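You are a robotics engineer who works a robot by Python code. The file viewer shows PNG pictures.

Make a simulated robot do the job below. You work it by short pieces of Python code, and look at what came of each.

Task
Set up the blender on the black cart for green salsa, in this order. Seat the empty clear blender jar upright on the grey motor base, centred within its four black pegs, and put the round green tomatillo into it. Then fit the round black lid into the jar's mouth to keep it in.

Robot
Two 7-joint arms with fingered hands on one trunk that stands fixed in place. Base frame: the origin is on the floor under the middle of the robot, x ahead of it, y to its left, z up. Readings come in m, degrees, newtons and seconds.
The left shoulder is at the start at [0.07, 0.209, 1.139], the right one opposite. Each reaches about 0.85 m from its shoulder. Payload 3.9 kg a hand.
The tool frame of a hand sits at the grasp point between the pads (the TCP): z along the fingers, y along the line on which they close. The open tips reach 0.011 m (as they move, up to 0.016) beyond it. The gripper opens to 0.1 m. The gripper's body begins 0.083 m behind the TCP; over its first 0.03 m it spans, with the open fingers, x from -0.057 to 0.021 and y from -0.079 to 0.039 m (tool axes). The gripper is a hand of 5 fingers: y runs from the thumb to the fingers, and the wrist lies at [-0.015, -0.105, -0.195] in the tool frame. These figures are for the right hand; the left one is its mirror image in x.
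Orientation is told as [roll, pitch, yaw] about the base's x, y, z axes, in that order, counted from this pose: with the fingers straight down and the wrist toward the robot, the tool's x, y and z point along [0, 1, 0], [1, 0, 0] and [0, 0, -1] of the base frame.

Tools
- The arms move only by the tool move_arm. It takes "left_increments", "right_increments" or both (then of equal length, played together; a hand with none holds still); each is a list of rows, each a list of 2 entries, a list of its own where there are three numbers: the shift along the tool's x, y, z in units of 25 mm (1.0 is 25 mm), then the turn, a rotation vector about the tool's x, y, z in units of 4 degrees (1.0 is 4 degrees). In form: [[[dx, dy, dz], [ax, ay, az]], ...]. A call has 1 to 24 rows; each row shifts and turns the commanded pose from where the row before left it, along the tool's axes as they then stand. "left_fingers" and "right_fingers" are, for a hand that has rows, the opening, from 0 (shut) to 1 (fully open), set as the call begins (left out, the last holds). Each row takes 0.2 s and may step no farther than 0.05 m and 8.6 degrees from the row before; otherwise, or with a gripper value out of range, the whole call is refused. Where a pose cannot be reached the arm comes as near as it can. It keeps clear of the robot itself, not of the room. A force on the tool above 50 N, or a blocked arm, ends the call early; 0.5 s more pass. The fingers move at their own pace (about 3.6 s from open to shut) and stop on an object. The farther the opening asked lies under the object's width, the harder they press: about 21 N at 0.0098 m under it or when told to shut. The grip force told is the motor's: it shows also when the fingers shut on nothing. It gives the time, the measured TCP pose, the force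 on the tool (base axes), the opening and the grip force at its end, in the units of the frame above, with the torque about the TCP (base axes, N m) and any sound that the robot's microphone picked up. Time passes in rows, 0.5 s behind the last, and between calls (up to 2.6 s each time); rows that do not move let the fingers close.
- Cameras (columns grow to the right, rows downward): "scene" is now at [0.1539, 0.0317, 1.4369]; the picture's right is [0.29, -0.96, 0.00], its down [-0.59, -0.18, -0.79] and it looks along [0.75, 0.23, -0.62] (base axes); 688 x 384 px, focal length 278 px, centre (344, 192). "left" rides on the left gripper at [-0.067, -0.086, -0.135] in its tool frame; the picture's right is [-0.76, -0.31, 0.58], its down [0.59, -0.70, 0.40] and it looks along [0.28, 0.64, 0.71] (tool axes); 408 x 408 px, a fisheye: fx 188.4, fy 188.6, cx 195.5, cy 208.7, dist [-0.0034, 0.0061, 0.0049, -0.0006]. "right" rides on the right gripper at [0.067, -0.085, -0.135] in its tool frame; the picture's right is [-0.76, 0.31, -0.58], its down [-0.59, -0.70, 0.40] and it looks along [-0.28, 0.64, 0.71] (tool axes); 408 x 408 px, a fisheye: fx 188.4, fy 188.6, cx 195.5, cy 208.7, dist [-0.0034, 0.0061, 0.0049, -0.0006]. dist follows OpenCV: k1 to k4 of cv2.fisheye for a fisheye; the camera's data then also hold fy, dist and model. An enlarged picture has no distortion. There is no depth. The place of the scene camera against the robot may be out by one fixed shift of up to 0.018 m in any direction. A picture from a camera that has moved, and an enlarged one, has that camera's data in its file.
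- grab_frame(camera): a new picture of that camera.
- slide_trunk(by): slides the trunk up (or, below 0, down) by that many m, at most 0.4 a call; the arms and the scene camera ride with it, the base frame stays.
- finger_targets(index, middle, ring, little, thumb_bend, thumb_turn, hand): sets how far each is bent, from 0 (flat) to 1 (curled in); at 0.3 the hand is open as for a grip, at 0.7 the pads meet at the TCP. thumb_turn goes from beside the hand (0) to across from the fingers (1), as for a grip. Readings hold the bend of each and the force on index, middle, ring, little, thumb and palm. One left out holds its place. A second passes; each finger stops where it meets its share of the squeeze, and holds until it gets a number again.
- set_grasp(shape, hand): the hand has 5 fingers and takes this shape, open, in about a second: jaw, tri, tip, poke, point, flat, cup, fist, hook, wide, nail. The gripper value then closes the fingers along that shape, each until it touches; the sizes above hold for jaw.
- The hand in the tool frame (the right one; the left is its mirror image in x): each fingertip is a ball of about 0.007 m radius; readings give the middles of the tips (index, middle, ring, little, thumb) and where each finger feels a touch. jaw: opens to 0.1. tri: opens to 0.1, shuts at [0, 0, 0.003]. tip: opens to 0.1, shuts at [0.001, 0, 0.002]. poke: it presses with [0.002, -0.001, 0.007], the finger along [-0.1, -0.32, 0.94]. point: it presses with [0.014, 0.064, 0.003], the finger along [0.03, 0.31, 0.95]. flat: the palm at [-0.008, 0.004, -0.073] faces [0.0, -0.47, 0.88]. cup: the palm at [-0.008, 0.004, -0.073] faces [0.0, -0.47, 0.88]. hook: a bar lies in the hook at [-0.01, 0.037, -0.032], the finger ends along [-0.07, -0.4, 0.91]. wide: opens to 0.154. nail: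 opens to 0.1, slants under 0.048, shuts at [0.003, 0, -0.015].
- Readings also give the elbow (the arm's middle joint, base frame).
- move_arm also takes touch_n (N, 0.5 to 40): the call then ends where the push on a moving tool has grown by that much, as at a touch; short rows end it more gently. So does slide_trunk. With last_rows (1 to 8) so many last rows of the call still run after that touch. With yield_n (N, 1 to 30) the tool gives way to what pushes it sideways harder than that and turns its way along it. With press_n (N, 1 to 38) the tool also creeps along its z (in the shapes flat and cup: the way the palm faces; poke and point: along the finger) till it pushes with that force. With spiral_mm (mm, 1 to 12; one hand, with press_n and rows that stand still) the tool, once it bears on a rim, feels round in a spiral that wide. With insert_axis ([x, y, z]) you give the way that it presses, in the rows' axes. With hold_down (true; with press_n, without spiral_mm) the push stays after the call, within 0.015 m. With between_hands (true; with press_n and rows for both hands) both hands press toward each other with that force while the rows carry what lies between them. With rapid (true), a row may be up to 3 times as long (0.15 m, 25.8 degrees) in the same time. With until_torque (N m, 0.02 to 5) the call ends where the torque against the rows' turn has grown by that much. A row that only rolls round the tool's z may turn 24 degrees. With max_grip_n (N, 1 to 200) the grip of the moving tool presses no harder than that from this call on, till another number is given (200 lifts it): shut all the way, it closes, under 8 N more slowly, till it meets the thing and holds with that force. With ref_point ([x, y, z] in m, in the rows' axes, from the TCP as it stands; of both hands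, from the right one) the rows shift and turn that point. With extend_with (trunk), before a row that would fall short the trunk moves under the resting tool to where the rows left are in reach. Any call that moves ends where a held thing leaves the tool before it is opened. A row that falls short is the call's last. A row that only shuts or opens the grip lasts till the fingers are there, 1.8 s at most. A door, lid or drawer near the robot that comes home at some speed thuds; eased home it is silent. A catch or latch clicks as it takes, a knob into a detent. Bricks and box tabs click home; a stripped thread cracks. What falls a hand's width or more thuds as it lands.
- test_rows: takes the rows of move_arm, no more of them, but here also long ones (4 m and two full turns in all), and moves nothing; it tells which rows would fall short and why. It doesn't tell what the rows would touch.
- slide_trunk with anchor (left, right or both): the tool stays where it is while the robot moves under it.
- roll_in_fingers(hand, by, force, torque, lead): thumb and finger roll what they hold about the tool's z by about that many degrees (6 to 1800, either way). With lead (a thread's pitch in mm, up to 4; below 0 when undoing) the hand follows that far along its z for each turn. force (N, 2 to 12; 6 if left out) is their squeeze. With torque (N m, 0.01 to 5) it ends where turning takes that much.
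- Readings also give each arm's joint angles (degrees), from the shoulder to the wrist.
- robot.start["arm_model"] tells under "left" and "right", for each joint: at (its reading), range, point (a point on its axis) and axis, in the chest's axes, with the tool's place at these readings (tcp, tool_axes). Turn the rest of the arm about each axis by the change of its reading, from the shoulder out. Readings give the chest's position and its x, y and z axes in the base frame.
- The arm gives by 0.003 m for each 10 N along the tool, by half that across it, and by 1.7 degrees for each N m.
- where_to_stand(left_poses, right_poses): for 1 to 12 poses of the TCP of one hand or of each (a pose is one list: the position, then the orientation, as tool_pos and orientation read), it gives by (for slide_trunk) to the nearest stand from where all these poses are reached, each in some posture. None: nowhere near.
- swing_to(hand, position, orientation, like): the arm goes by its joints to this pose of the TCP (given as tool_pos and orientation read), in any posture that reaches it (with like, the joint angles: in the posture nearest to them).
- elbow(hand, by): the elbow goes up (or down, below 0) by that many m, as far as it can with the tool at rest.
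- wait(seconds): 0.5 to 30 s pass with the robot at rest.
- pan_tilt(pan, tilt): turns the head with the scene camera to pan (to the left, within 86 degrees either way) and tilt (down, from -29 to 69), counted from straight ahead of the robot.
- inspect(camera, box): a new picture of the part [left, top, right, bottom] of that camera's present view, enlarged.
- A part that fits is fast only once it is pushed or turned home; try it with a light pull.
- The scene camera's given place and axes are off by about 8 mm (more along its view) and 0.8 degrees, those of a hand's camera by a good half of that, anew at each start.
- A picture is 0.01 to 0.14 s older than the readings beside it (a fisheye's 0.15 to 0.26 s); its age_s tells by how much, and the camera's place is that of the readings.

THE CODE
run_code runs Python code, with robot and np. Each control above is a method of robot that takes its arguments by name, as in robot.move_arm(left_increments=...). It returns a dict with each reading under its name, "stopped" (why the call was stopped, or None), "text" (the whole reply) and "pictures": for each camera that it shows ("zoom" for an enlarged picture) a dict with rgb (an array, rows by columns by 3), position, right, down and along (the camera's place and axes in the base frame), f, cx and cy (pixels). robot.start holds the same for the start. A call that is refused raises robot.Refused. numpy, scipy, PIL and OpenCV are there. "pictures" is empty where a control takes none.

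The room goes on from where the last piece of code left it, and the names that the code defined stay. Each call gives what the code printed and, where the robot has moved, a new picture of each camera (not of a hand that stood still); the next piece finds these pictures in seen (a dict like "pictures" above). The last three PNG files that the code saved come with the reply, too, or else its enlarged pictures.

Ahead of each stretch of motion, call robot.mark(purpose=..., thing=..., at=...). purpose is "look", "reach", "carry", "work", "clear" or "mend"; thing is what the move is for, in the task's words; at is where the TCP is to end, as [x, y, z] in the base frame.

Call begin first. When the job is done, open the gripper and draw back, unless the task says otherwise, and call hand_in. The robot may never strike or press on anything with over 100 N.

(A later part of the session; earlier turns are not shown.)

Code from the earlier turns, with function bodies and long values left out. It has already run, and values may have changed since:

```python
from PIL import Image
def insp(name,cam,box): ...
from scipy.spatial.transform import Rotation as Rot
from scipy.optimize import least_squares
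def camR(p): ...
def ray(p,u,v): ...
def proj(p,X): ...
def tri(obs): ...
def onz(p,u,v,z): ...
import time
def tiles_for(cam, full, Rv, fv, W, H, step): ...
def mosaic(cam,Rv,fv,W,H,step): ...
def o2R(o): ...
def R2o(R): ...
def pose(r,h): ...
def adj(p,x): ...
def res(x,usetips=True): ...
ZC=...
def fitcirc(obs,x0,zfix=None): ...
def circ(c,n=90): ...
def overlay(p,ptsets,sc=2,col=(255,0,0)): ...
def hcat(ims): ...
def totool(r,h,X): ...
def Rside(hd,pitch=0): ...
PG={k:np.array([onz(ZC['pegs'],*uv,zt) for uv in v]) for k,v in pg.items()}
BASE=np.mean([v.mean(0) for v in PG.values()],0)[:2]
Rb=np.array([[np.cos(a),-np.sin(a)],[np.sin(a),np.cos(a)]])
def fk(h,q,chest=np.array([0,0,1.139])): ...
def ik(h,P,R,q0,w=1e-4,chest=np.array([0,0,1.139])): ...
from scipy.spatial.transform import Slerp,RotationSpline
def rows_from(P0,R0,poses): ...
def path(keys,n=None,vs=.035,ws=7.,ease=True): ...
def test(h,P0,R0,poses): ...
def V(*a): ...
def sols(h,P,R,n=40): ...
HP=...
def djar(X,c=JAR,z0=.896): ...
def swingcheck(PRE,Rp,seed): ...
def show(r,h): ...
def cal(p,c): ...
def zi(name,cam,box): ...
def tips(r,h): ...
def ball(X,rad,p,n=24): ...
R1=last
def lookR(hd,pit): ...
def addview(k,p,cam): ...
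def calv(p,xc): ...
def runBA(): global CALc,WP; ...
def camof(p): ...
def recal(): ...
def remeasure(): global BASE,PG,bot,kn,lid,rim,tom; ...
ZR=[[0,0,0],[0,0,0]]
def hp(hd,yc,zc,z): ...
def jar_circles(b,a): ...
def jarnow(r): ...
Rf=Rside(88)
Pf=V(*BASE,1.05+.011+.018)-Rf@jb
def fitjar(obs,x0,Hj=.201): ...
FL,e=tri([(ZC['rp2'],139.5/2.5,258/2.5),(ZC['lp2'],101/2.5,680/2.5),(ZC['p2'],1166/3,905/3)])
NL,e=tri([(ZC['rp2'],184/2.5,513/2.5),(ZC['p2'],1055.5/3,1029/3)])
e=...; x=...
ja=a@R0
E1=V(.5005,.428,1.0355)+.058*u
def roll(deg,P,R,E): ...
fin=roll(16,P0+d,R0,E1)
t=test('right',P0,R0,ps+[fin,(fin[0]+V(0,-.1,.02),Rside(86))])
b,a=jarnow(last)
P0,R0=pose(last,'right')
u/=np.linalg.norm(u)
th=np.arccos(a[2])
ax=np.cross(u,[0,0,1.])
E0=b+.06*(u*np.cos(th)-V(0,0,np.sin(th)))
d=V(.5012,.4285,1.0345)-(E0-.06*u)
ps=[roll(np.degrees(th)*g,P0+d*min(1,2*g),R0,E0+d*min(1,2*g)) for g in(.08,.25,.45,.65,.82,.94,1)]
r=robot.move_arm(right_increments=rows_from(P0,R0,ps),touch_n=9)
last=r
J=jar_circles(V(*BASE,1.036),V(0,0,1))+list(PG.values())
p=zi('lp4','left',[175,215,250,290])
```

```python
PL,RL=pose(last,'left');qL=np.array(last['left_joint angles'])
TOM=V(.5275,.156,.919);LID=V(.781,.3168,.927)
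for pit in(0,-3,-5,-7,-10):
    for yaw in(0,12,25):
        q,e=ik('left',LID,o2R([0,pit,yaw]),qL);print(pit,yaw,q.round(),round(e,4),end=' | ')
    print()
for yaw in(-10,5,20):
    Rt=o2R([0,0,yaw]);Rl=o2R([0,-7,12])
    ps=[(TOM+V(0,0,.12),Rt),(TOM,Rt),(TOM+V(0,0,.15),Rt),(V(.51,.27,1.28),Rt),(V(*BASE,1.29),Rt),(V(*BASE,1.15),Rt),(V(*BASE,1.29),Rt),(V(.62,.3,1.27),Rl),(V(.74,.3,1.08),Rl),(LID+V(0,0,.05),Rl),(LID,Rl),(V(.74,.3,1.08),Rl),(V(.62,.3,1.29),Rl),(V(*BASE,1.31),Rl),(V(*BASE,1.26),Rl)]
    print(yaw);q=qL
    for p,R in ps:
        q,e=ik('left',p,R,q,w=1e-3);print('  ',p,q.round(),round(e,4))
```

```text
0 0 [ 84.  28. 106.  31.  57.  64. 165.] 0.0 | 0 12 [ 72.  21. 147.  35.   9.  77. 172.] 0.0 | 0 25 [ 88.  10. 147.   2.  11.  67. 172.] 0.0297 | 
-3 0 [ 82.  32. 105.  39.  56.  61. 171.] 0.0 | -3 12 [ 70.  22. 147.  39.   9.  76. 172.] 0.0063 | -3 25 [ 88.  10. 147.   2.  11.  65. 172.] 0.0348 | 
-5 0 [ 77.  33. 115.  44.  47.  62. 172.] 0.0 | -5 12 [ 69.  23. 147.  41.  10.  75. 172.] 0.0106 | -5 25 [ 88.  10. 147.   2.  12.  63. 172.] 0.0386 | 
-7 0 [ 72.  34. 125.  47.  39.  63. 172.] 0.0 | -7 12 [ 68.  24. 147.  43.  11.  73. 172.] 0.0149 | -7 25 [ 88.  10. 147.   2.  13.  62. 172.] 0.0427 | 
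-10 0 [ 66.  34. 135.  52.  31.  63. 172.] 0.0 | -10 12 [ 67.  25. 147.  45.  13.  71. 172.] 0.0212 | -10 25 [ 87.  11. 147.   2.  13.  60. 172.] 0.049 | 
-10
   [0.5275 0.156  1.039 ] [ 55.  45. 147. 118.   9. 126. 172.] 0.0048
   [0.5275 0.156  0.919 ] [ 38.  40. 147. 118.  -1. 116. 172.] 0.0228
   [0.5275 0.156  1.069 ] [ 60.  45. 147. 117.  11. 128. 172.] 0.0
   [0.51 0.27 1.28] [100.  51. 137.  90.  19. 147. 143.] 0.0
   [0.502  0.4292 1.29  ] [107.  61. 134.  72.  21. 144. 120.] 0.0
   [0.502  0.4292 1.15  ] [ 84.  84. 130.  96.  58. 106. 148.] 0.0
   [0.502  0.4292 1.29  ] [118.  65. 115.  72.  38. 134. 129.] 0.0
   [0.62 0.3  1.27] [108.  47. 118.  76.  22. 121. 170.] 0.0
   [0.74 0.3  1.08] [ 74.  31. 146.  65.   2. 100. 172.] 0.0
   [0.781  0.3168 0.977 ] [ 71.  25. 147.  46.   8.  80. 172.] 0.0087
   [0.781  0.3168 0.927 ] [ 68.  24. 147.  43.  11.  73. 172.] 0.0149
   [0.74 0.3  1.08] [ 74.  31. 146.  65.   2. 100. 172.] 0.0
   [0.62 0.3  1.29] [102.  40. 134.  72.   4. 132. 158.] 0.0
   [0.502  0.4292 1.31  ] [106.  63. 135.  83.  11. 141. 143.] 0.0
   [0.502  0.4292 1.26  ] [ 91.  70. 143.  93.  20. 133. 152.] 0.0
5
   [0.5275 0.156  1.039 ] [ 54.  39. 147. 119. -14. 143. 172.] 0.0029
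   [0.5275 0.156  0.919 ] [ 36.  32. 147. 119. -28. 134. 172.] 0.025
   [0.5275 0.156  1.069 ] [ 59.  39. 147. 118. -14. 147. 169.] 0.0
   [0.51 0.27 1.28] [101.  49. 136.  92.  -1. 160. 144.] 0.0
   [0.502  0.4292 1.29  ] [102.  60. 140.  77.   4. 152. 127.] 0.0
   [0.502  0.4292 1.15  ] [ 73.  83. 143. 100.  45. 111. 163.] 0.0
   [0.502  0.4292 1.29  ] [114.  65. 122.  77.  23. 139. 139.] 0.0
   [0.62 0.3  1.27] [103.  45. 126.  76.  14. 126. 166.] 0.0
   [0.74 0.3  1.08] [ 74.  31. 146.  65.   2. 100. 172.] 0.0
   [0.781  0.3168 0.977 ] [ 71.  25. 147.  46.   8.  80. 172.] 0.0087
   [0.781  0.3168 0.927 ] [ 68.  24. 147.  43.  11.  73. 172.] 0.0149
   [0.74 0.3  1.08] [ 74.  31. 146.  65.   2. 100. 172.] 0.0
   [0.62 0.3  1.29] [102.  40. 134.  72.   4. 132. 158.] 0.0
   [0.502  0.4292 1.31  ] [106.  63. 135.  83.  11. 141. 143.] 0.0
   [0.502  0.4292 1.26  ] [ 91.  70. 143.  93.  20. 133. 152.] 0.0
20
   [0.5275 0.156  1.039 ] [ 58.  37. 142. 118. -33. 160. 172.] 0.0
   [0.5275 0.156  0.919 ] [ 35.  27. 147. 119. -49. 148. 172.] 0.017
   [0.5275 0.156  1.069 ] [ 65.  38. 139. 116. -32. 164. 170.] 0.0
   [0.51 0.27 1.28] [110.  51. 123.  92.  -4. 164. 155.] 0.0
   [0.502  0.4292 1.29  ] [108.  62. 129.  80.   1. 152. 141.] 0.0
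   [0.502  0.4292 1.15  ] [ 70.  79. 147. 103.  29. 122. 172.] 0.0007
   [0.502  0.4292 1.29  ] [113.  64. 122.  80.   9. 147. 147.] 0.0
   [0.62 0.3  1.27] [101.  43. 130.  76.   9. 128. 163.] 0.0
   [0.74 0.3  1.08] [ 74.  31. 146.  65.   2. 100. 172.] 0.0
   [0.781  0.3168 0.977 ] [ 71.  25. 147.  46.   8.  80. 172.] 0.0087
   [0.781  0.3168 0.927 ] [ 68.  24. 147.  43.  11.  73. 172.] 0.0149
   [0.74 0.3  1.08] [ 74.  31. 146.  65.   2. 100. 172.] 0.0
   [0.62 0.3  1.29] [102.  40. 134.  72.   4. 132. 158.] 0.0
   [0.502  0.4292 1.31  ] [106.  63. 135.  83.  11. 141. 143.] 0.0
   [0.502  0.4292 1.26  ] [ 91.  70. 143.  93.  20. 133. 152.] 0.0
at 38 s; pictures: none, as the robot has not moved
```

```python
def tq(h,P,R,ps):
    r=robot.test_rows(**{h+'_increments':rows_from(P,R,ps)});return r['text'].split('\n')[0]
for yaw,lo in((-30,[0,-5,-8]),(-40,[0,-7,-15]),(-50,[4,-7,-20]),(-40,[0,-3,-5]),(-40,[0,0,-5])):
    Rt=o2R([0,0,yaw]);Rl=o2R(lo)
    ps=[(TOM+V(0,0,.12),Rt),(TOM,Rt),(TOM+V(0,0,.15),Rt),(V(.51,.27,1.28),Rt),(V(*BASE,1.29),Rt),(V(*BASE,1.15),Rt),(V(*BASE,1.29),Rt),(V(.62,.3,1.27),Rl),(V(.74,.3,1.08),Rl),(LID+V(0,0,.05),Rl),(LID,Rl),(V(.74,.3,1.08),Rl),(V(.62,.3,1.29),Rl),(V(*BASE,1.31),Rl),(V(*BASE,1.26),Rl)]
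    print(yaw,lo,tq('left',PL,RL,ps));q=qL
    for i,(p,R) in enumerate(ps):
        q,e=ik('left',p,R,q,w=1e-3)
        if i in(1,4,5,10,13): print('  ',p,q.round(),round(e,4),fk('left',q)[2][3].round(2))
```

```text
-30 [0, -5, -8] left hand would fall short: row 1, 2, 3, 4, 9, 10, 11, 12 (row 1: the arm would meet the other arm; short by 0.14 m and 16.0 degrees; another posture of the arm reaches the last pose; with extend_with the robot looks for a place from which the rows are in reach)
   [0.5275 0.156  0.919 ] [ 41.  56. 142. 118.  35.  86. 172.] 0.0 [0.2  0.44 1.02]
   [0.502  0.4292 1.29  ] [116.  61. 120.  61.  39. 141. 104.] 0.0 [0.21 0.45 1.22]
   [0.502  0.4292 1.15  ] [ 96.  82. 118.  87.  69. 108. 125.] 0.0 [0.14 0.49 1.16]
   [0.781  0.3168 0.927 ] [ 76.  31. 122.  39.  50.  63. 156.] 0.0 [0.33 0.34 1.09]
   [0.502  0.4292 1.31  ] [123.  67. 111.  73.  43. 127. 135.] 0.0 [0.18 0.46 1.22]
-40 [0, -7, -15] left hand would fall short: row 1, 2, 3, 4, 9, 10, 11, 12 (row 1: the arm would meet the other arm; short by 0.139 m and 20.0 degrees; another posture of the arm reaches the last pose; with extend_with the robot looks for a place from which the rows are in reach)
   [0.5275 0.156  0.919 ] [ 77.  67. 100. 115.  62.  63. 172.] 0.0 [0.21 0.46 1.11]
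   [0.502  0.4292 1.29  ] [132.  60.  92.  55.  61. 134.  97.] 0.0 [0.19 0.44 1.25]
   [0.502  0.4292 1.15  ] [120.  80.  90.  82.  78. 108. 113.] 0.0 [0.14 0.49 1.18]
   [0.781  0.3168 0.927 ] [ 83.  34. 102.  37.  78.  55. 147.] 0.0 [0.32 0.35 1.11]
   [0.502  0.4292 1.31  ] [136.  69.  94.  72.  60. 118. 134.] 0.0 [0.16 0.47 1.23]
-50 [4, -7, -20] left hand would fall short: row 1, 2, 3, 4, 9, 10, 11, 12 (row 1: the arm would meet the other arm; short by 0.14 m and 23.0 degrees; another posture of the arm reaches the last pose; with extend_with the robot looks for a place from which the rows are in reach)
   [0.5275 0.156  0.919 ] [ 90.  67.  86. 111.  77.  58. 158.] 0.0 [0.21 0.46 1.14]
   [0.502  0.4292 1.29  ] [139.  56.  77.  46.  72. 136.  83.] 0.0 [0.2  0.43 1.27]
   [0.502  0.4292 1.15  ] [129.  77.  77.  76.  84. 111. 100.] 0.0 [0.15 0.48 1.19]
   [0.781  0.3168 0.927 ] [ 86.  35.  92.  37.  87.  52. 142.] 0.0 [0.32 0.35 1.12]
   [0.502  0.4292 1.31  ] [143.  69.  84.  72.  66. 114. 130.] 0.0 [0.15 0.47 1.24]
-40 [0, -3, -5] left hand would fall short: row 1, 2, 3, 4, 9, 10, 11, 12 (row 1: the arm would meet the other arm; short by 0.139 m and 20.0 degrees; another posture of the arm reaches the last pose; with extend_with the robot looks for a place from which the rows are in reach)
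   [0.5275 0.156  0.919 ] [ 77.  67. 100. 115.  62.  63. 172.] 0.0 [0.21 0.46 1.11]
   [0.502  0.4292 1.29  ] [132.  60.  92.  55.  61. 134.  97.] 0.0 [0.19 0.44 1.25]
   [0.502  0.4292 1.15  ] [120.  80.  90.  82.  78. 108. 113.] 0.0 [0.14 0.49 1.18]
   [0.781  0.3168 0.927 ] [ 84.  32. 100.  36.  67.  59. 163.] 0.0 [0.33 0.34 1.12]
   [0.502  0.4292 1.31  ] [139.  66.  90.  72.  53. 121. 141.] 0.0 [0.16 0.46 1.25]
-40 [0, 0, -5] left hand would fall short: row 1, 2, 3, 4, 9, 10, 11, 12 (row 1: the arm would meet the other arm; short by 0.139 m and 20.0 degrees; another posture of the arm reaches the last pose; with extend_with the robot looks for a place from which the rows are in reach)
   [0.5275 0.156  0.919 ] [ 77.  67. 100. 115.  62.  63. 172.] 0.0 [0.21 0.46 1.11]
   [0.502  0.4292 1.29  ] [132.  60.  92.  55.  61. 134.  97.] 0.0 [0.19 0.44 1.25]
   [0.502  0.4292 1.15  ] [120.  80.  90.  82.  78. 108. 113.] 0.0 [0.14 0.49 1.18]
   [0.781  0.3168 0.927 ] [ 86.  26. 100.  27.  68.  63. 157.] 0.0 [0.34 0.31 1.12]
   [0.502  0.4292 1.31  ] [140.  64.  86.  69.  52. 124. 138.] 0.0 [0.17 0.45 1.26]
at 38 s; pictures: scene
```

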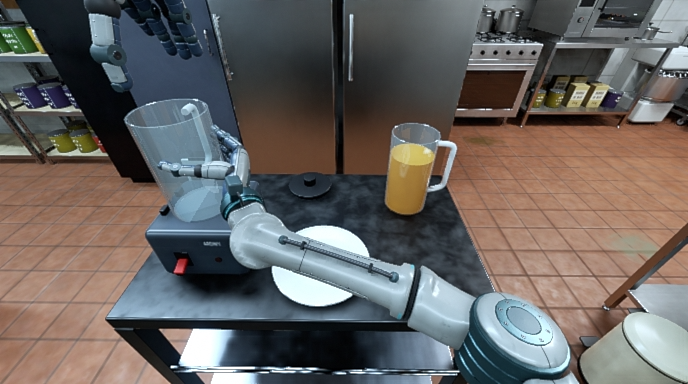

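```python
P0,R0=pose(last,'right')
PARK=V(.525,-.04,1.2)
ps=[(P0,R0)]*4+[(P0+V(0,-.003,0),R0),(P0+V(0,-.01,0),R0)]+path([(P0+V(0,-.01,0),R0),(P0+V(0,-.08,.006),R0),(PARK,Rside(76))],n=15)
t=tq('right',P0,R0,ps);print(t)
if 'every row' in t:
    robot.mark(purpose='clear',thing='empty clear blender jar',at=PARK.tolist())
    r=robot.move_arm(right_increments=[ZR],right_fingers=0.86);show(r,'right');last=r
    if max(r['right_finger forces'])<.6:
        P1,R1_=pose(last,'right')
        ps=path([(P1,R1_),(P1+V(0,-.08,.006),R1_),(PARK,Rside(76))],n=16)
        r=robot.move_arm(right_increments=rows_from(P1,R1_,ps));show(r,'both');last=r
J=jar_circles(V(*BASE,1.036),V(0,0,1))+list(PG.values())
p=zi('p5','scene',[110,85,250,245]);Image.fromarray(overlay(p,J,3)[:,400:1700]).save('a.png')
p=zi('lp5','left',[175,215,250,290]);Image.fromarray(overlay(p,J,2.5)).save('c.png')
```

```text
every row is in reach
stopped: None
t: 41.2
right_tool_pos: [0.4991, 0.404, 1.1788]
right_orientation: [106.0, -3.1, -2.3]
right_wrist_force: [-0.4, -0.2, 0.1]
right_mean force: [-0.34, -0.06, -0.38]
right_wrist_torque: [0.02, -0.01, 0.0]
right_grip_width: 0.1325
right_finger_force: 0.1
right_shape: wide
right_bend: [0.2, 0.2, 0.19, 0.09, 0.0, 1.0]
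right_finger forces: [0.0, 0.0, 0.0, 0.0, 0.0, 0.0]
right_fingertips: [[0.0073, 0.0721, -0.0098], [-0.0107, 0.074, -0.0071], [-0.0261, 0.074, -0.0101], [-0.0441, 0.068, -0.032], [0.0007, -0.075, -0.0051]]
right_joint angles: [80.3, -14.1, 93.5, 72.4, -42.7, 43.4, 11.2]
right_elbow: [0.3387, -0.1128, 1.0962]
right joints allow a turn about the tool's z of: [120.0, -40.0]
chest position: [-0.0009, -0.0003, 1.1389]
stopped: None
t: 45.0
left_tool_pos: [0.4026, 0.2908, 1.3469]
left_orientation: [0.0, -0.1, 9.9]
left_wrist_force: [0.8, 0.1, 0.3]
left_wrist_torque: [-0.03, -0.03, -0.01]
left_grip_width: 0.0996
left_finger_force: 0.0
left_shape: jaw
left_bend: [0.3, 0.3, 0.3, 0.3, 0.3, 0.98]
left_finger forces: [0.0, 0.1, 0.0, 0.0, 0.0, 0.0]
left_fingertips: [[-0.0057, 0.0548, -0.0001], [0.0109, 0.0569, 0.0049], [0.0281, 0.0573, 0.0004], [0.0431, 0.0526, -0.021], [0.0005, -0.0584, 0.0032]]
left_joint angles: [152.6, 61.1, 88.0, 94.2, 38.9, 148.5, 160.9]
left_elbow: [0.1447, 0.4483, 1.2844]
right_tool_pos: [0.5258, -0.0418, 1.1984]
right_orientation: [90.3, 0.0, -14.1]
right_wrist_force: [-0.5, -0.5, 0.0]
right_wrist_torque: [0.0, 0.02, 0.04]
right_grip_width: 0.1325
right_finger_force: 0.1
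right_shape: wide
right_bend: [0.2, 0.2, 0.19, 0.09, 0.0, 1.0]
right_finger forces: [0.0, 0.0, 0.0, 0.0, 0.0, 0.1]
right_fingertips: [[0.0073, 0.0721, -0.0098], [-0.0107, 0.074, -0.0071], [-0.0261, 0.074, -0.0101], [-0.0441, 0.068, -0.032], [0.0007, -0.075, -0.0051]]
right_joint angles: [108.5, 73.4, 79.5, 132.2, 7.7, 22.6, -10.5]
right_elbow: [0.1757, -0.4792, 1.1668]
right joints allow a turn about the tool's z of: [250.0, -30.0]
chest position: [0.0005, 0.0, 1.1369]
at 45 s; pictures: scene, right, a.png, c.png
```

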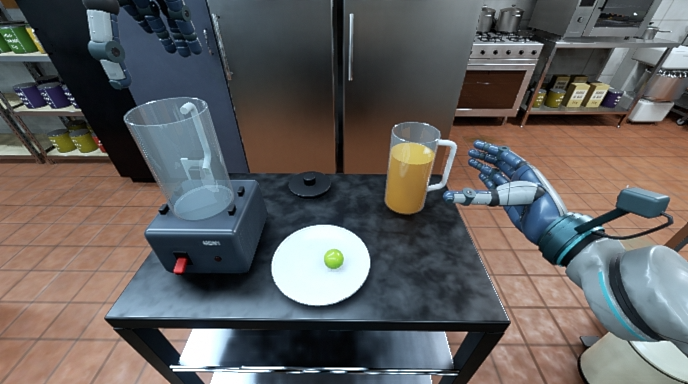

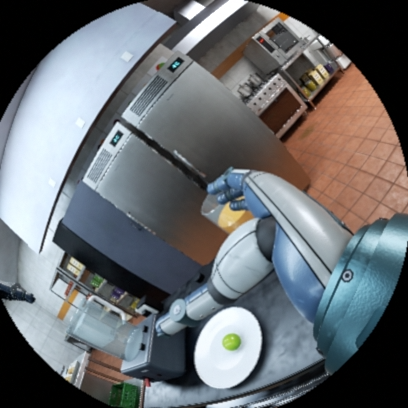

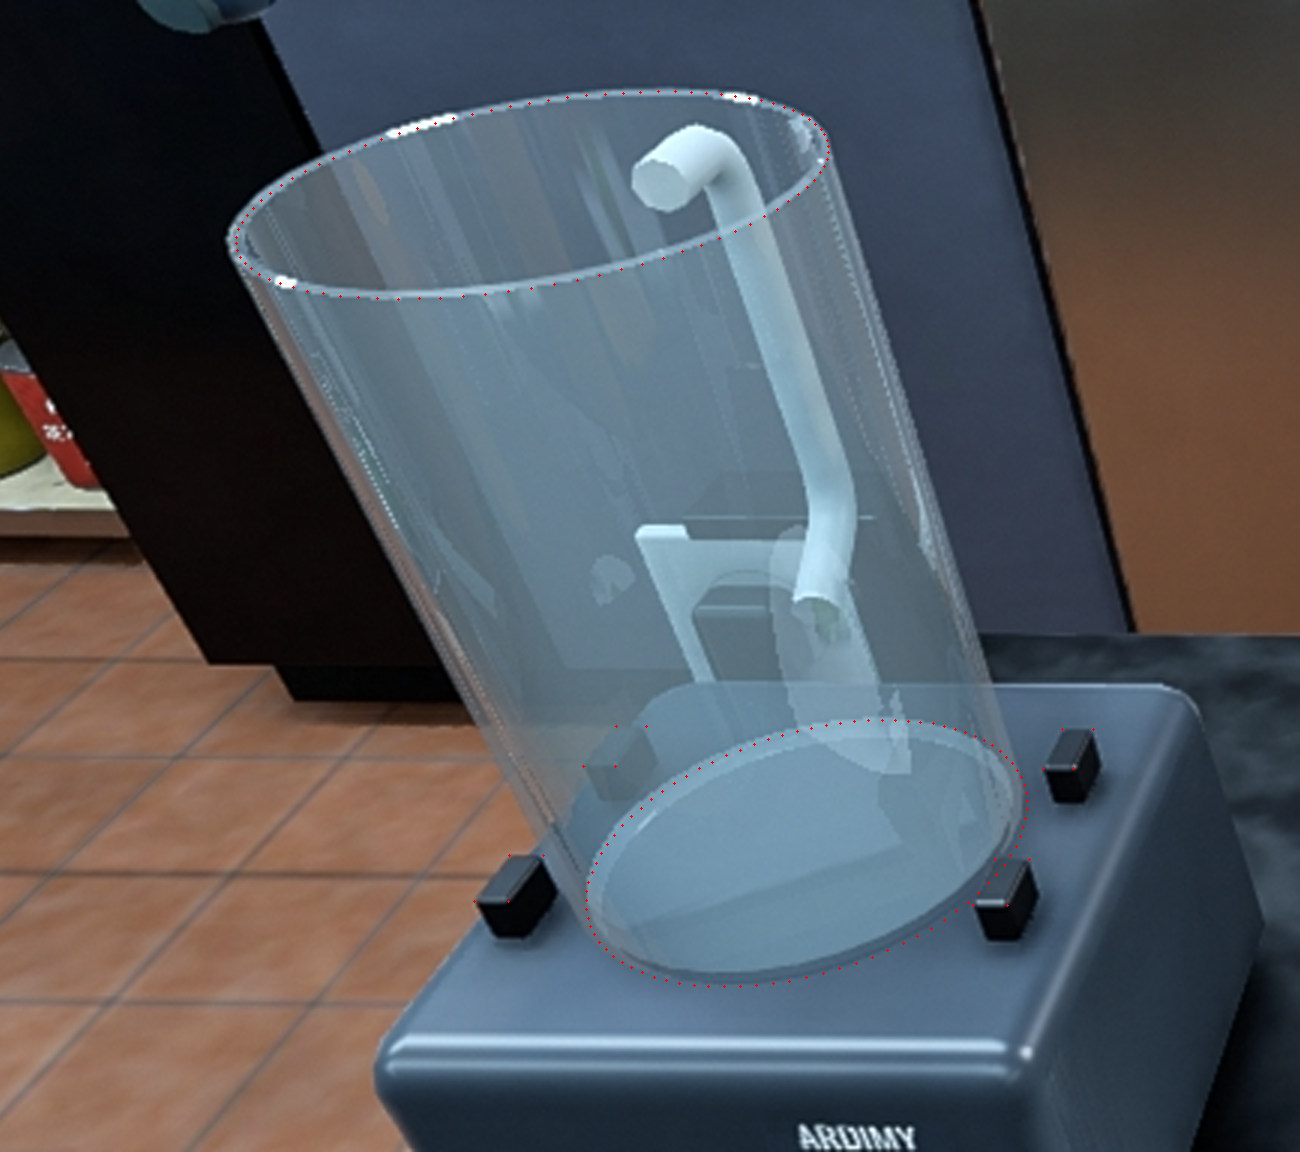

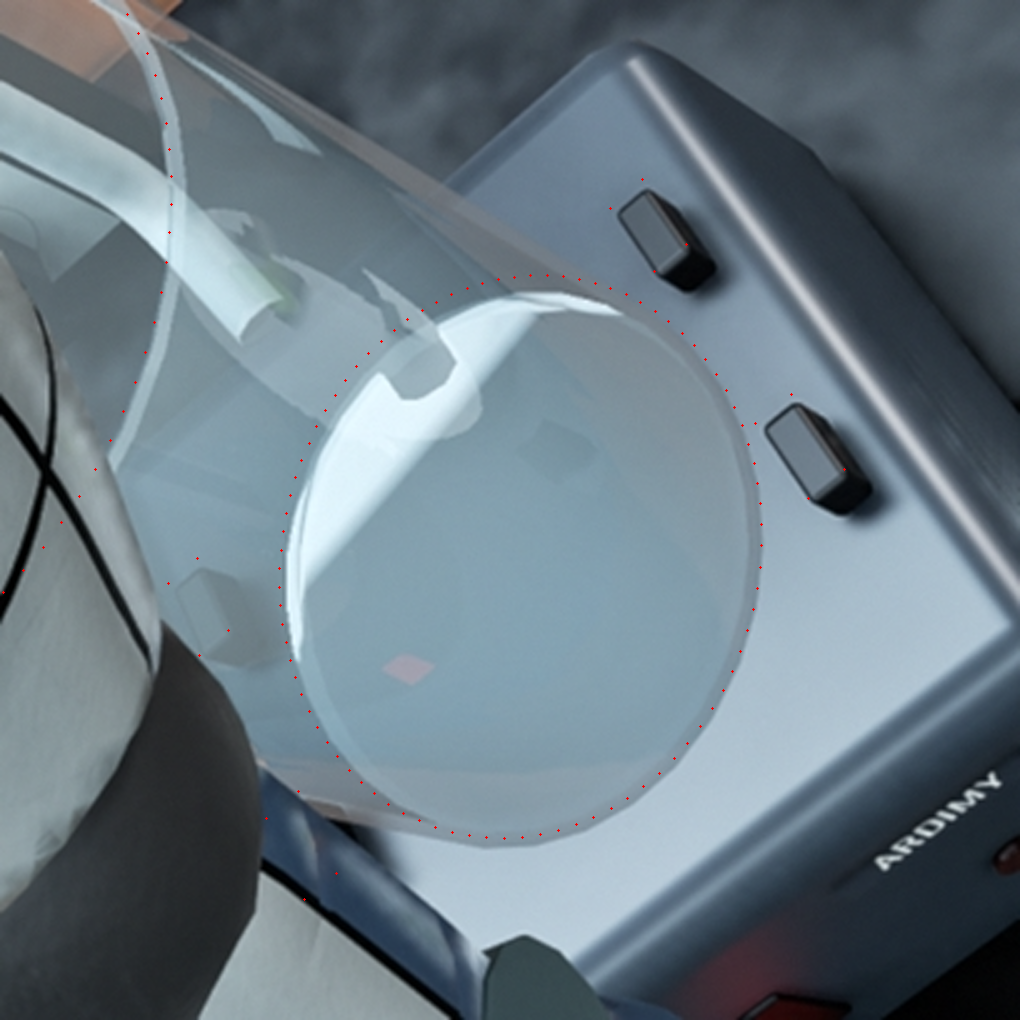

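```python
sc=cal(seen['scene'],'scene')
for uv in((146,232),(234,234),(258,181),(185,181)): print((onz(sc,*uv,1.032)[:2]-BASE)@Rb)
print('handle',tri([(ZC['p5'],1216/3,610/3),(ZC['lp5'],262/2.5,322/2.5)]))
CH=np.array(last['chest position'])
def seg(a,b,n=12): return a+np.outer(np.linspace(0,1,n),b-a)
hd_=V(np.cos(np.radians(28)),np.sin(np.radians(28)))
def dobs(X):
    dj=djar(X,BASE,1.036)
    L=np.c_[(X[:,:2]-BASE)@Rb,X[:,2]];db=np.linalg.norm(np.maximum(0,np.maximum(V(-.11,-.11,.89)-L,L-V(.09,.11,1.04))),axis=1)
    dh=np.hypot(np.linalg.norm(X[:,:2]-BASE-.10*hd_,axis=1),np.maximum(0,X[:,2]-1.22))-.015
    dg=np.hypot(np.maximum(0,np.linalg.norm(X[:,:2]-V(.794,.033),axis=1)-.057),np.maximum(0,X[:,2]-1.12))
    return np.minimum.reduce([dj,db,dh,dg])
HL=np.array([[-.006,.055,0],[.043,.053,-.02],[0,-.058,0],[-.013,.031,-.075],[.048,.025,-.08],[0,-.05,-.05]])
def clear(q):
    p,R,pts=fk('left',q,CH)
    return min(dobs(seg(pts[3],pts[4])).min()-.055,dobs(seg(pts[4],pts[5])).min()-.042,dobs(pts[5:6]).min()-.055,dobs(pts[6:7]).min()-.045,dobs(p+HL@R.T).min()-.011,dobs((p+R@V(-.07,-.095,-.145))[None]).min()-.03)
def swivel(P,R,q0,phis):
    sh=V(.07,.2087,0)+CH;w=P+R@V(.015,-.105,-.195);n=(w-sh)/np.linalg.norm(w-sh);e1=np.cross([0,0,1],n);e1/=np.linalg.norm(e1);e2=np.cross(n,e1);out=[]
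    for ph in phis:
        def f(q):
            p,r,pts=fk('left',q,CH);el=pts[3]-sh
            return np.r_[p-P,.2*Rot.from_matrix(r@R.T).as_rotvec(),.1*(np.arctan2(el@e2,el@e1)-np.radians(ph))]
        r=least_squares(f,q0);out.append((ph,r.x,np.linalg.norm(r.fun)))
    return out
def phi_of(q):
    p,R,pts=fk('left',q,CH);sh=pts[1];n=(pts[5]-sh)/np.linalg.norm(pts[5]-sh);e1=np.cross([0,0,1],n);e1/=np.linalg.norm(e1);e2=np.cross(n,e1);el=pts[3]-sh;return np.degrees(np.arctan2(el@e2,el@e1))
PL,RL=pose(last,'left');qL=np.array(last['left_joint angles']);print(phi_of(qL))
for o in([0,0,-30],[0,0,-40],[0,0,-55]):
    print('tom',o,tq('left',PL,RL,path([(PL,RL),(TOM+V(0,0,.12),o2R(o)),(TOM,o2R(o))],n=20)))
    for ph,q,e in swivel(TOM,o2R(o),V(77,67,100,115,62,63,172),(-20,0,20,40)): print('  ',ph,q.round(),round(e,4),round(clear(q),3))
for o in([0,-7,-10],[15,-7,-10],[15,-7,-25],[-15,-7,-10],[20,-10,0]):
    print('lid',o,(LID+o2R(o)@V(.015,-.105,-.195)))
    for ph,q,e in swivel(LID,o2R(o),V(84,32,100,36,67,59,163),(-30,0,30,60)): print('  ',ph,q.round(),round(e,4),round(clear(q),3))
```

```text
[-0.0807  0.0818]
[-0.085  -0.0862]
[ 0.0841 -0.0893]
[0.0833 0.0826]
handle (array([0.5524, 0.4515, 1.083 ]), array([0.0003, 0.0003]))
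-15.88224454966026
tom [0, 0, -30] every row is in reach
   -20 [ 47.  60. 134. 118.  40.  81. 176.] 0.0 0.025
   0 [ 86.  67.  90. 118.  55.  63. 189.] 0.0 0.041
   20 [125.  60.  47. 118.  69.  44. 200.] 0.0 0.049
   40 [143.  45.  24. 118.  84.  26. 207.] 0.0 0.049
tom [0, 0, -40] every row is in reach
   -20 [ 48.  60. 134. 115.  49.  79. 163.] 0.0 0.019
   0 [ 86.  68.  91. 115.  65.  60. 174.] 0.0 0.036
   20 [125.  61.  47. 115.  83.  41. 180.] 0.0 0.043
   40 [142.  46.  24. 115. 106.  24. 177.] 0.0 0.043
tom [0, 0, -55] every row is in reach
   -20 [ 51.  59. 133. 109.  61.  79. 143.] 0.0 0.012
   0 [ 86.  66.  91. 109.  80.  61. 149.] 0.0 0.034
   20 [122.  60.  48. 109. 102.  43. 148.] 0.0 0.037
   40 [139.  46.  25. 109. 135.  29. 134.] 0.0 0.037
lid [0, -7, -10] [0.6576 0.3538 1.1078]
   -30 [ 74.  33. 126.  42.  50.  62. 154.] 0.0 -0.035
   0 [ 87.  36.  91.  42.  80.  51. 160.] 0.0 -0.042
   30 [100.  33.  55.  42. 116.  40. 158.] 0.0 -0.036
   60 [108.  24.  24.  42. 159.  34. 144.] 0.0 -0.017
lid [15, -7, -10] [0.649  0.3035 1.105 ]
   -30 [ 70.  33. 127.  53.  27.  65. 164.] 0.0 -0.026
   0 [ 87.  38.  91.  53.  53.  53. 176.] 0.0 -0.019
   30 [103.  33.  54.  53.  81.  39. 184.] 0.0 -0.011
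   60 [113.  22.  23.  53. 120.  25. 179.] 0.0 0.012
lid [15, -7, -25] [0.6501 0.3381 1.105 ]
   -30 [ 71.  34. 127.  48.  46.  61. 141.] 0.0 -0.03
   0 [ 86.  39.  91.  48.  75.  48. 149.] 0.0 -0.038
   30 [102.  35.  54.  48. 110.  35. 148.] 0.0 -0.031
   60 [111.  25.  23.  48. 158.  27. 130.] 0.0 -0.01
lid [-15, -7, -10] [0.6675 0.4028 1.0973]
   -30 [ 84.  24. 108.  11.  91.  64. 132.] 0.0008 -0.039
   0 [ 87.  24.  80.  11. 119.  61. 131.] 0.0008 -0.039
   30 [ 90.  23.  52.  11. 148.  60. 129.] 0.0008 -0.037
   60 [ 87.  24.  79.  11. 120.  61. 131.] 0.0008 -0.039
lid [20, -10, 0] [0.6449 0.2642 1.0943]
   -30 [ 68.  31. 126.  57.   8.  70. 180.] 0.0 -0.036
   0 [ 85.  36.  90.  57.  31.  60. 195.] 0.0 -0.006
   30 [103.  32.  55.  57.  55.  47. 209.] 0.0 0.002
   60 [114.  20.  24.  57.  83.  32. 217.] 0.0 0.031
at 45 s; pictures: scene
```

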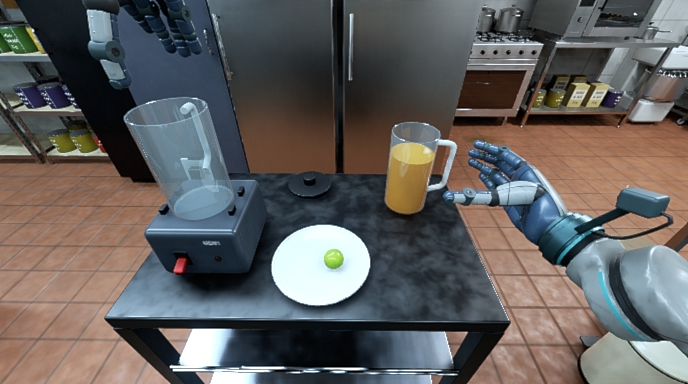

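```python
hd_=V(np.cos(np.radians(24)),np.sin(np.radians(24)))
def dobs(X):
    dj=djar(X,BASE,1.036)
    L=np.c_[(X[:,:2]-BASE)@Rb,X[:,2]];db=np.linalg.norm(np.maximum(0,np.maximum(V(-.095,-.095,.89)-L,L-V(.095,.095,1.04))),axis=1)
    dh=np.hypot(np.linalg.norm(X[:,:2]-BASE-.10*hd_,axis=1),np.maximum(0,X[:,2]-1.22))-.015
    dg=np.hypot(np.maximum(0,np.linalg.norm(X[:,:2]-V(.794,.033),axis=1)-.057),np.maximum(0,X[:,2]-1.12))
    return np.minimum.reduce([dj,db,dh,dg])
PR,RR=pose(last,'right');RH=PR+HP@RR.T
for dz in(.10,.18):
  for yaw in(-30,-10,10,30):
    Pp=TOM+V(0,0,dz)
    for ph,q,e in swivel(Pp,o2R([0,0,yaw]),V(110,60,70,115,-90,-80,70),(0,25,50)):
        T=[fk('left',qL+(q-qL)*u,CH) for u in np.linspace(0,1,25)];Pp_=np.array([t[0] for t in T])
        n=(Pp-PL)/np.linalg.norm(Pp-PL);D=Pp_-PL;dev=np.linalg.norm(D-np.outer(np.clip(D@n,0,None),n),axis=1).max()
        rh=min(np.linalg.norm((t[0]+HL@t[1].T)[:,None]-RH[None],axis=2).min() for t in T)
        rot=sum(np.degrees(Rot.from_matrix(T[i][1].T@T[i+1][1]).magnitude()) for i in range(24))
        print(dz,yaw,ph,q.round(),round(e,3),'dev',dev.round(3),'len',np.linalg.norm(np.diff(Pp_,axis=0),axis=1).sum().round(2),'rot',round(rot),'clear',min(clear(qL+(q-qL)*u) for u in np.linspace(0,1,25)).round(3),'rh',rh.round(3))
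for o in([0,-8,25],[10,-8,25],[8,-6,20],[0,-8,35],[12,-5,12]):
    print('lid',o,(LID+o2R(o)@V(.015,-.105,-.195)),robot.where_to_stand(left_poses=[[*LID,*o],[*(LID+V(-.005,0,.05)),*o]])['text'])
    for ph,q,e in swivel(LID,o2R(o),V(90,32,80,40,-110,-60,80),(-20,0,30,60)): print('  ',ph,q.round(),round(e,4),round(clear(q),3))
```

```text
0.1 -30 0 [103.  66.  89. 117. -74. -74.  44.] 0.0 dev 0.266 len 1.11 rot 370 clear 0.071 rh 0.09
0.1 -30 25 [146.  56.  40. 117. -65. -50.  35.] 0.0 dev 0.276 len 1.09 rot 372 clear 0.085 rh 0.099
0.1 -30 50 [161.  36.  18. 117. -42. -29.  14.] 0.0 dev 0.293 len 1.02 rot 376 clear 0.099 rh 0.113
0.1 -10 0 [101.  64.  92. 120. -83. -86.  75.] 0.0 dev 0.28 len 1.14 rot 366 clear 0.087 rh 0.064
0.1 -10 25 [143.  55.  45. 120. -78. -62.  71.] 0.0 dev 0.289 len 1.13 rot 366 clear 0.106 rh 0.065
0.1 -10 50 [161.  35.  22. 120. -69. -38.  62.] 0.0 dev 0.311 len 1.11 rot 367 clear 0.122 rh 0.065
0.1 10 0 [  99.   58.   94.  121.  -83. -104.  105.] 0.0 dev 0.301 len 1.17 rot 362 clear 0.081 rh 0.031
0.1 10 25 [137.  51.  52. 121. -80. -79. 101.] 0.0 dev 0.309 len 1.16 rot 362 clear 0.106 rh 0.048
0.1 10 50 [157.  33.  29. 121. -74. -55.  96.] 0.0 dev 0.332 len 1.16 rot 362 clear 0.125 rh 0.05
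0.1 30 0 [  98.   51.   95.  117.  -74. -125.  135.] 0.0 dev 0.324 len 1.2 rot 356 clear 0.074 rh 0.015
0.1 30 25 [131.  45.  59. 117. -73. -98. 128.] 0.0 dev 0.329 len 1.19 rot 357 clear 0.1 rh 0.041
0.1 30 50 [152.  30.  35. 117. -67. -73. 120.] 0.0 dev 0.349 len 1.18 rot 357 clear 0.109 rh 0.029
0.18 -30 0 [114.  63.  88. 111. -61. -83.  44.] 0.0 dev 0.291 len 1.1 rot 370 clear 0.078 rh 0.105
0.18 -30 25 [153.  53.  43. 111. -50. -60.  31.] 0.0 dev 0.294 len 1.07 rot 373 clear 0.104 rh 0.11
0.18 -30 50 [168.  35.  20. 111. -26. -42.   9.] 0.0 dev 0.306 len 0.99 rot 376 clear 0.11 rh 0.117
0.18 -10 0 [111.  60.  93. 115. -69. -94.  74.] 0.0 dev 0.299 len 1.13 rot 366 clear 0.088 rh 0.077
0.18 -10 25 [150.  53.  49. 115. -63. -70.  65.] 0.0 dev 0.305 len 1.11 rot 367 clear 0.126 rh 0.081
0.18 -10 50 [168.  34.  24. 115. -48. -47.  50.] 0.0 dev 0.321 len 1.07 rot 368 clear 0.126 rh 0.08
0.18 10 0 [ 108.   55.   96.  115.  -70. -112.  104.] 0.0 dev 0.319 len 1.16 rot 362 clear 0.082 rh 0.048
0.18 10 25 [144.  50.  56. 115. -66. -86.  96.] 0.0 dev 0.322 len 1.14 rot 363 clear 0.126 rh 0.057
0.18 10 50 [165.  33.  31. 115. -57. -62.  84.] 0.0 dev 0.34 len 1.12 rot 363 clear 0.126 rh 0.054
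0.18 30 0 [ 106.   48.   98.  112.  -61. -134.  136.] 0.0 dev 0.338 len 1.19 rot 357 clear 0.078 rh 0.023
0.18 30 25 [ 138.   44.   63.  112.  -60. -105.  124.] 0.0 dev 0.34 len 1.17 rot 358 clear 0.123 rh 0.038
0.18 30 50 [159.  30.  38. 112. -54. -80. 112.] 0.0 dev 0.355 len 1.16 rot 358 clear 0.126 rh 0.048
lid [0, -8, 25] [0.6558 0.275  1.1055] by: 0.0
   -20 [  76.   32.  114.   51. -121.  -73.   68.] 0.0 -0.01
   0 [  87.   34.   90.   51. -108.  -66.   72.] 0.0 -0.008
   30 [102.  30.  55.  51. -89. -53.  74.] 0.0 0.0
   60 [112.  19.  25.  51. -65. -39.  70.] 0.0 0.027
lid [10, -8, 25] [0.6703 0.2441 1.1051] by: None
   -20 [  78.   26.  112.   44. -125.  -79.   67.] 0.0 -0.005
   0 [  87.   27.   90.   44. -111.  -73.   71.] 0.0 0.012
   30 [100.  24.  57.  44. -90. -62.  73.] 0.0 0.021
   60 [108.  15.  27.  44. -66. -50.  70.] 0.0 0.048
lid [8, -6, 20] [0.6679 0.2626 1.1101] by: None
   -20 [  78.   28.  113.   45. -121.  -75.   60.] 0.0 -0.003
   0 [  87.   30.   90.   45. -107.  -69.   63.] 0.0 0.002
   30 [101.  26.  57.  45. -85. -57.  64.] 0.0 0.011
   60 [109.  17.  26.  45. -60. -45.  60.] 0.0 0.037
lid [0, -8, 35] [0.665  0.2539 1.1055] by: None
   -20 [  77.   28.  113.   47. -124.  -79.   80.] 0.0 -0.007
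   0 [  87.   30.   90.   47. -110.  -73.   84.] 0.0 0.004
   30 [101.  26.  57.  47. -89. -61.  86.] 0.0 0.013
   60 [110.  16.  26.  47. -65. -48.  83.] 0.0 0.041
lid [12, -5, 12] [0.6675 0.2662 1.111 ] by: None
   -20 [  78.   28.  113.   45. -119.  -73.   49.] 0.0 -0.003
   0 [  87.   30.   90.   45. -105.  -67.   53.] 0.0 0.0
   30 [101.  26.  57.  45. -84. -55.  54.] 0.0 0.009
   60 [109.  17.  26.  45. -58. -42.  48.] 0.0 0.035
at 45 s; pictures: scene
```

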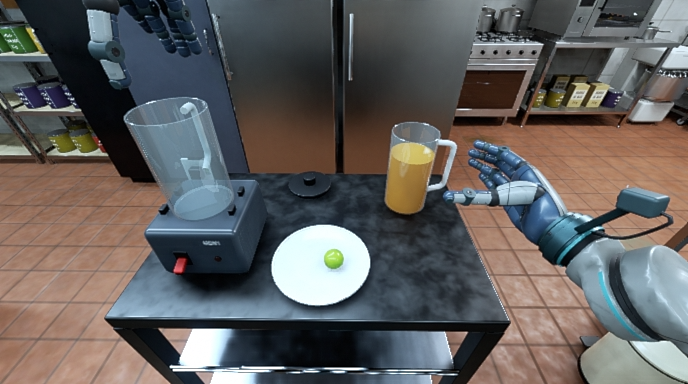

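```python
def jac(h,q):
    p,R,_=fk(h,q,CH);J=np.zeros((6,7))
    for i in range(7):
        d=np.zeros(7);d[i]=1e-3;p2,R2,_=fk(h,q+d,CH);J[:,i]=np.r_[p2-p,Rot.from_matrix(R2@np.linalg.inv(R)).as_rotvec()]/1e-3
    return p,R,J
def sim(h,q,ps,W=np.ones(7),sub=3):
    q=np.array(q,float);out=[];p,R,_=fk(h,q,CH);R=Rot.from_matrix(R).as_matrix()
    for P1,R1 in ps:
        sl=Slerp([0,1],Rot.from_matrix([R,R1]))
        for u in np.linspace(0,1,sub+1)[1:]:
            for it in range(2):
                pc,Rc,J=jac(h,q);e=np.r_[p+(P1-p)*u-pc,Rot.from_matrix(sl(u).as_matrix()@Rc.T).as_rotvec()]
                q=q+W*np.linalg.lstsq(J*W,e,rcond=None)[0]
        p,R=P1,R1;out.append(q.copy())
    return out
psc=path([(V(.5871,-.0731,1.0605),o2R([90.1,-.2,-20.2])),(V(.579,-.05,1.13),Rside(71.5)),(V(.55,.08,1.205),Rside(77)),(V(.525,.24,1.232),Rside(83)),(Pf,Rf)],n=24)
print(sim('right',[66.8,68.8,98.8,120.8,-38.5,23.8,13.8],psc)[-1].round(1),[102.8,-19.1,89.6,64.5,4.8,38.1,-11.6])
print(sim('right',[80.3,-14.1,93.5,72.4,-42.7,43.4,11.2],ps)[-1].round(1),last['right_joint angles'])
print(sim('right',[65.7,99.8,104.8,139.6,-29.9,32.3,11.3],path([pose(R1,'right'),(V(.548,-.159,1.055),Rside(56)),(V(.5953,-.0895,1.0246),Rside(56))],n=10))[-1].round(1),[61.9,65.6,97.3,122.8,-42.3,46.3,1.8])
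for o in([0,-8,5],[0,-8,15],[8,-8,10],[12,-8,5],[15,-8,0],[10,-5,5]):
    print('lid',o,(LID+o2R(o)@V(.015,-.105,-.195)))
    for ph,q,e in swivel(LID,o2R(o),V(110,10,10,50,130,30,150),(60,75,90,105)): print('  ',ph,q.round(),round(e,4),round(clear(q),3))
for o in([0,0,-10],[0,-3,-10],[0,-6,-10],[0,-9,-10]):
    print(o,np.linalg.norm(LID+o2R(o)@V(.015,-.105,-.195)-V(.07,.2087,1.137)),tq('left',PL,RL,path([(PL,RL),(V(.65,.2,1.15),o2R(o)),(LID,o2R(o))],n=20)))
```

```text
[102.4 -19.1  90.5  64.3   5.2  37.9 -13.1] [102.8, -19.1, 89.6, 64.5, 4.8, 38.1, -11.6]
[106.3  73.5  82.4 132.6  10.5  23.3 -14. ] [108.5, 73.4, 79.5, 132.2, 7.7, 22.6, -10.5]
[ 62.1  65.6  97.2 123.1 -42.7  46.6   1.9] [61.9, 65.6, 97.3, 122.8, -42.3, 46.3, 1.8]
lid [0, -8, 5] [0.6491 0.3203 1.1055]
   60 [113.  24.  23.  51. 128.  26. 189.] 0.0 0.002
   75 [115.  17.   9.  51. 156.  22. 176.] 0.0 0.017
   90 [115.  10.  -5.  51. 187.  22. 158.] 0.0 0.029
   105 [114.   3. -18.  51. 215.  25. 142.] 0.0 0.029
lid [0, -8, 15] [0.6505 0.2974 1.1055]
   60 [113.  22.  23.  52. 108.  31. 215.] 0.0 0.015
   75 [115.  15.  10.  52. 131.  25. 207.] 0.0 0.034
   90 [115.   8.  -4.  52. 160.  21. 193.] 0.0 0.044
   105 [114.   1. -17.  52. 192.  22. 173.] 0.0 0.044
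lid [8, -8, 10] [0.654  0.2819 1.1057]
   60 [112.  20.  24.  52. 101.  34. 212.] 0.0 0.023
   75 [115.  13.  10.  52. 122.  27. 207.] 0.0 0.043
   90 [115.   6.  -3.  52. 149.  23. 195.] 0.0 0.056
   105 [114.  -0. -16.  52. 180.  22. 178.] 0.0 0.056
lid [12, -8, 5] [0.6528 0.2796 1.1044]
   60 [113.  20.  24.  52.  99.  32. 208.] 0.0 0.024
   75 [115.  13.  10.  52. 121.  26. 203.] 0.0 0.044
   90 [115.   6.  -3.  52. 148.  22. 191.] 0.0 0.057
   105 [114.  -1. -16.  52. 181.  20. 172.] 0.0 0.057
lid [15, -8, 0] [0.6503 0.2808 1.1028]
   60 [113.  21.  24.  54.  99.  30. 204.] 0.0 0.023
   75 [115.  14.  10.  54. 121.  24. 199.] 0.0 0.043
   90 [116.   6.  -3.  54. 151.  19. 184.] 0.0 0.054
   105 [115.  -1. -16.  54. 186.  18. 162.] 0.0 0.054
lid [10, -5, 5] [0.6616 0.2872 1.1118]
   60 [111.  20.  25.  47. 110.  36. 196.] 0.0 0.022
   75 [113.  13.  11.  47. 132.  31. 190.] 0.0 0.04
   90 [113.   7.  -3.  47. 157.  28. 179.] 0.0 0.058
   105 [112.   1. -16.  47. 184.  27. 166.] 0.0 0.058
[0, 0, -10] 0.6264819222065537 every row is in reach
[0, -3, -10] 0.6174037153627101 every row is in reach
[0, -6, -10] 0.6087222324960982 every row is in reach
[0, -9, -10] 0.6004789760772976 every row is in reach
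at 45 s; pictures: scene
```

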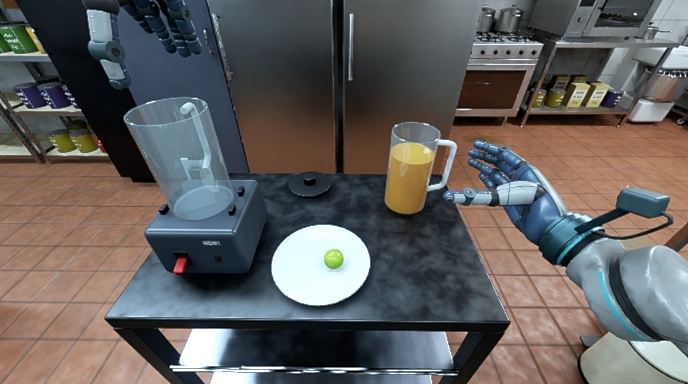

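```python
resu=[]
t0=time.time()
for roll_ in(0,6,12,18):
  for pit in(0,-2,-4,-7):
    for yaw in(-20,-12,-5,2,9,16):
        o=[roll_,pit,yaw];w=LID+o2R(o)@V(.015,-.105,-.195);rr=np.linalg.norm(w-V(.07,.2087,1.137))
        if rr>.624 or w[1]>.325: continue
        for ph,q,e in swivel(LID,o2R(o),V(105,15,15,40,130,35,160),(50,62,74,86)):
            if e<1e-3 and q[4]<161 and q[6]<169: resu.append((clear(q),o,ph,q.round(),rr.round(3)))
resu.sort(key=lambda t:-t[0])
for t in resu[:30]: print(round(t[0],3),*t[1:])
print(time.time()-t0)
```

```text
0.058 [18, 0, -5] 86 [110.   8.   1.  41. 151.  35. 165.] 0.607
0.058 [18, -2, -5] 86 [112.   8.   1.  45. 151.  30. 169.] 0.601
0.036 [18, 0, -12] 74 [111.  14.  12.  42. 144.  34. 158.] 0.605
0.035 [18, -2, -12] 74 [112.  14.  11.  46. 144.  30. 161.] 0.599
0.034 [12, 0, -5] 74 [109.  14.  12.  38. 145.  39. 162.] 0.611
0.033 [18, -4, -12] 74 [114.  15.  11.  50. 143.  25. 165.] 0.593
0.032 [12, -2, -5] 74 [111.  14.  12.  43. 145.  34. 166.] 0.605
0.031 [12, -4, -5] 74 [113.  15.  11.  46. 145.  29. 169.] 0.599
0.03 [6, 0, 2] 74 [107.  14.  12.  35. 147.  42. 168.] 0.614
0.027 [18, 0, -20] 74 [111.  15.  11.  42. 157.  34. 140.] 0.605
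0.026 [12, 0, -12] 74 [108.  15.  12.  37. 155.  39. 148.] 0.612
0.025 [18, -2, -20] 74 [112.  16.  11.  46. 159.  29. 140.] 0.6
0.024 [12, -2, -12] 74 [110.  16.  11.  42. 157.  34. 149.] 0.606
0.023 [6, 0, -5] 74 [107.  15.  12.  33. 156.  42. 154.] 0.616
0.023 [18, 0, -12] 62 [109.  18.  23.  42. 126.  37. 164.] 0.605
0.022 [12, 0, -5] 62 [107.  18.  24.  38. 129.  41. 167.] 0.611
0.021 [12, -4, -12] 74 [112.  16.  11.  46. 158.  29. 150.] 0.6
0.021 [18, -2, -12] 62 [111.  19.  23.  46. 125.  33. 168.] 0.599
0.021 [6, -2, -5] 74 [109.  16.  11.  39. 157.  37. 156.] 0.61
0.018 [6, -4, -5] 74 [111.  16.  11.  43. 159.  32. 157.] 0.604
0.015 [12, 0, -12] 62 [107.  19.  24.  37. 138.  40. 153.] 0.612
0.015 [18, 0, -20] 62 [109.  20.  23.  42. 138.  35. 147.] 0.605
0.013 [6, 0, -5] 62 [105.  18.  24.  34. 140.  44. 159.] 0.616
0.012 [18, -2, -20] 62 [111.  21.  22.  46. 139.  31. 149.] 0.6
0.012 [12, -2, -12] 62 [109.  20.  23.  42. 139.  36. 156.] 0.606
0.012 [18, 0, -12] 50 [107.  22.  35.  42. 110.  41. 167.] 0.605
0.01 [6, -2, -5] 62 [108.  20.  23.  39. 140.  38. 162.] 0.61
0.01 [12, -4, -12] 62 [111.  21.  22.  46. 139.  31. 159.] 0.6
0.01 [18, -4, -20] 62 [112.  22.  22.  49. 140.  27. 151.] 0.594
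0.007 [6, -4, -5] 62 [110.  21.  22.  43. 140.  34. 165.] 0.604
2.0929720401763916
at 45 s; pictures: none, as the robot has not moved
```

```python
Rt=o2R([0,0,-50]);GT=TOM-Rt@V(.0025,0,.002)
ps=path([(PL,RL),(V(.49,.19,1.17),o2R([0,0,-28])),(GT+V(0,0,.13),o2R([0,0,-46])),(GT+V(0,0,.06),Rt)],vs=.032)
Q=sim('left',qL,ps)
for q in Q[::2]+Q[-1:]: print(q.round(),round(phi_of(q)),round(clear(q),3))
q=sim('left',Q[-1],[(GT,Rt)])[-1];print(q.round(),clear(q))
t=tq('left',PL,RL,ps+[(GT,Rt)]);print(t,len(ps))
if 'every row' in t and min(clear(k) for k in Q+[q])>.02:
    robot.mark(purpose='reach',thing='round green tomatillo',at=GT.tolist())
    r=robot.move_arm(left_increments=rows_from(PL,RL,ps),left_fingers=0.66);show(r,'left');last=r
    p=zi('t1','scene',[270,170,400,300]);Image.fromarray(overlay(p,[ball(t,.007,p) for t in tips(last,'left')]+[ball(TOM,.0215,p)],2.5)).save('a.png')
    uv=proj(cal(robot.grab_frame(camera='left')['pictures']['left'],'left'),TOM)[0]
    p=zi('lt1','left',[int(uv[0]-60),int(uv[1]-60),int(uv[0]+60),int(uv[1]+60)]);Image.fromarray(overlay(p,[ball(t,.007,p) for t in tips(last,'left')]+[ball(TOM,.0215,p)],2.5)).save('b.png')
    p=zi('rt1','right',[170,305,255,390]);Image.fromarray(overlay(p,[ball(t,.007,p) for t in tips(last,'left')]+[ball(TOM,.0215,p)],2.5)).save('c.png')
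```

```text
[150.  62.  90.  96.  40. 146. 163.] -16 0.119
[138.  64.  98. 101.  49. 135. 168.] -15 0.098
[127.  65. 102. 106.  57. 121. 172.] -13 0.102
[118.  66. 104. 109.  64. 108. 171.] -11 0.126
[110.  66. 103. 111.  69.  97. 168.] -9 0.095
[103.  65. 102. 110.  72.  87. 164.] -7 0.067
[ 96.  65. 100. 110.  76.  78. 158.] -5 0.054
[ 90.  66.  98. 112.  76.  71. 156.] -4 0.051
[ 89.  66.  98. 112.  76.  70. 155.] -4 0.05
[ 83.  67.  95. 112.  74.  61. 157.] 0.03889930900969343
every row is in reach 16
stopped: None
t: 48.6
left_tool_pos: [0.5245, 0.1539, 0.9811]
left_orientation: [-0.3, 0.2, -50.0]
left_wrist_force: [0.8, -0.6, -0.3]
left_wrist_torque: [0.03, 0.0, 0.0]
left_grip_width: 0.0659
left_finger_force: 0.1
left_shape: jaw
left_bend: [0.43, 0.43, 0.43, 0.45, 0.44, 0.99]
left_finger forces: [0.0, 0.0, 0.1, 0.0, 0.1, 0.1]
left_fingertips: [[-0.0055, 0.0397, 0.0038], [0.0107, 0.0405, 0.0041], [0.0276, 0.0409, 0.0016], [0.0434, 0.0408, -0.015], [0.0003, -0.0407, 0.0034]]
left_joint angles: [91.0, 66.6, 95.2, 111.6, 77.2, 69.3, 155.2]
left_elbow: [0.2119, 0.4643, 1.1385]
left joints allow a turn about the tool's z of: [340.0, -10.0]
chest position: [0.0003, -0.0002, 1.1369]
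at 49 s; pictures: scene, left, a.png, b.png, c.png
```

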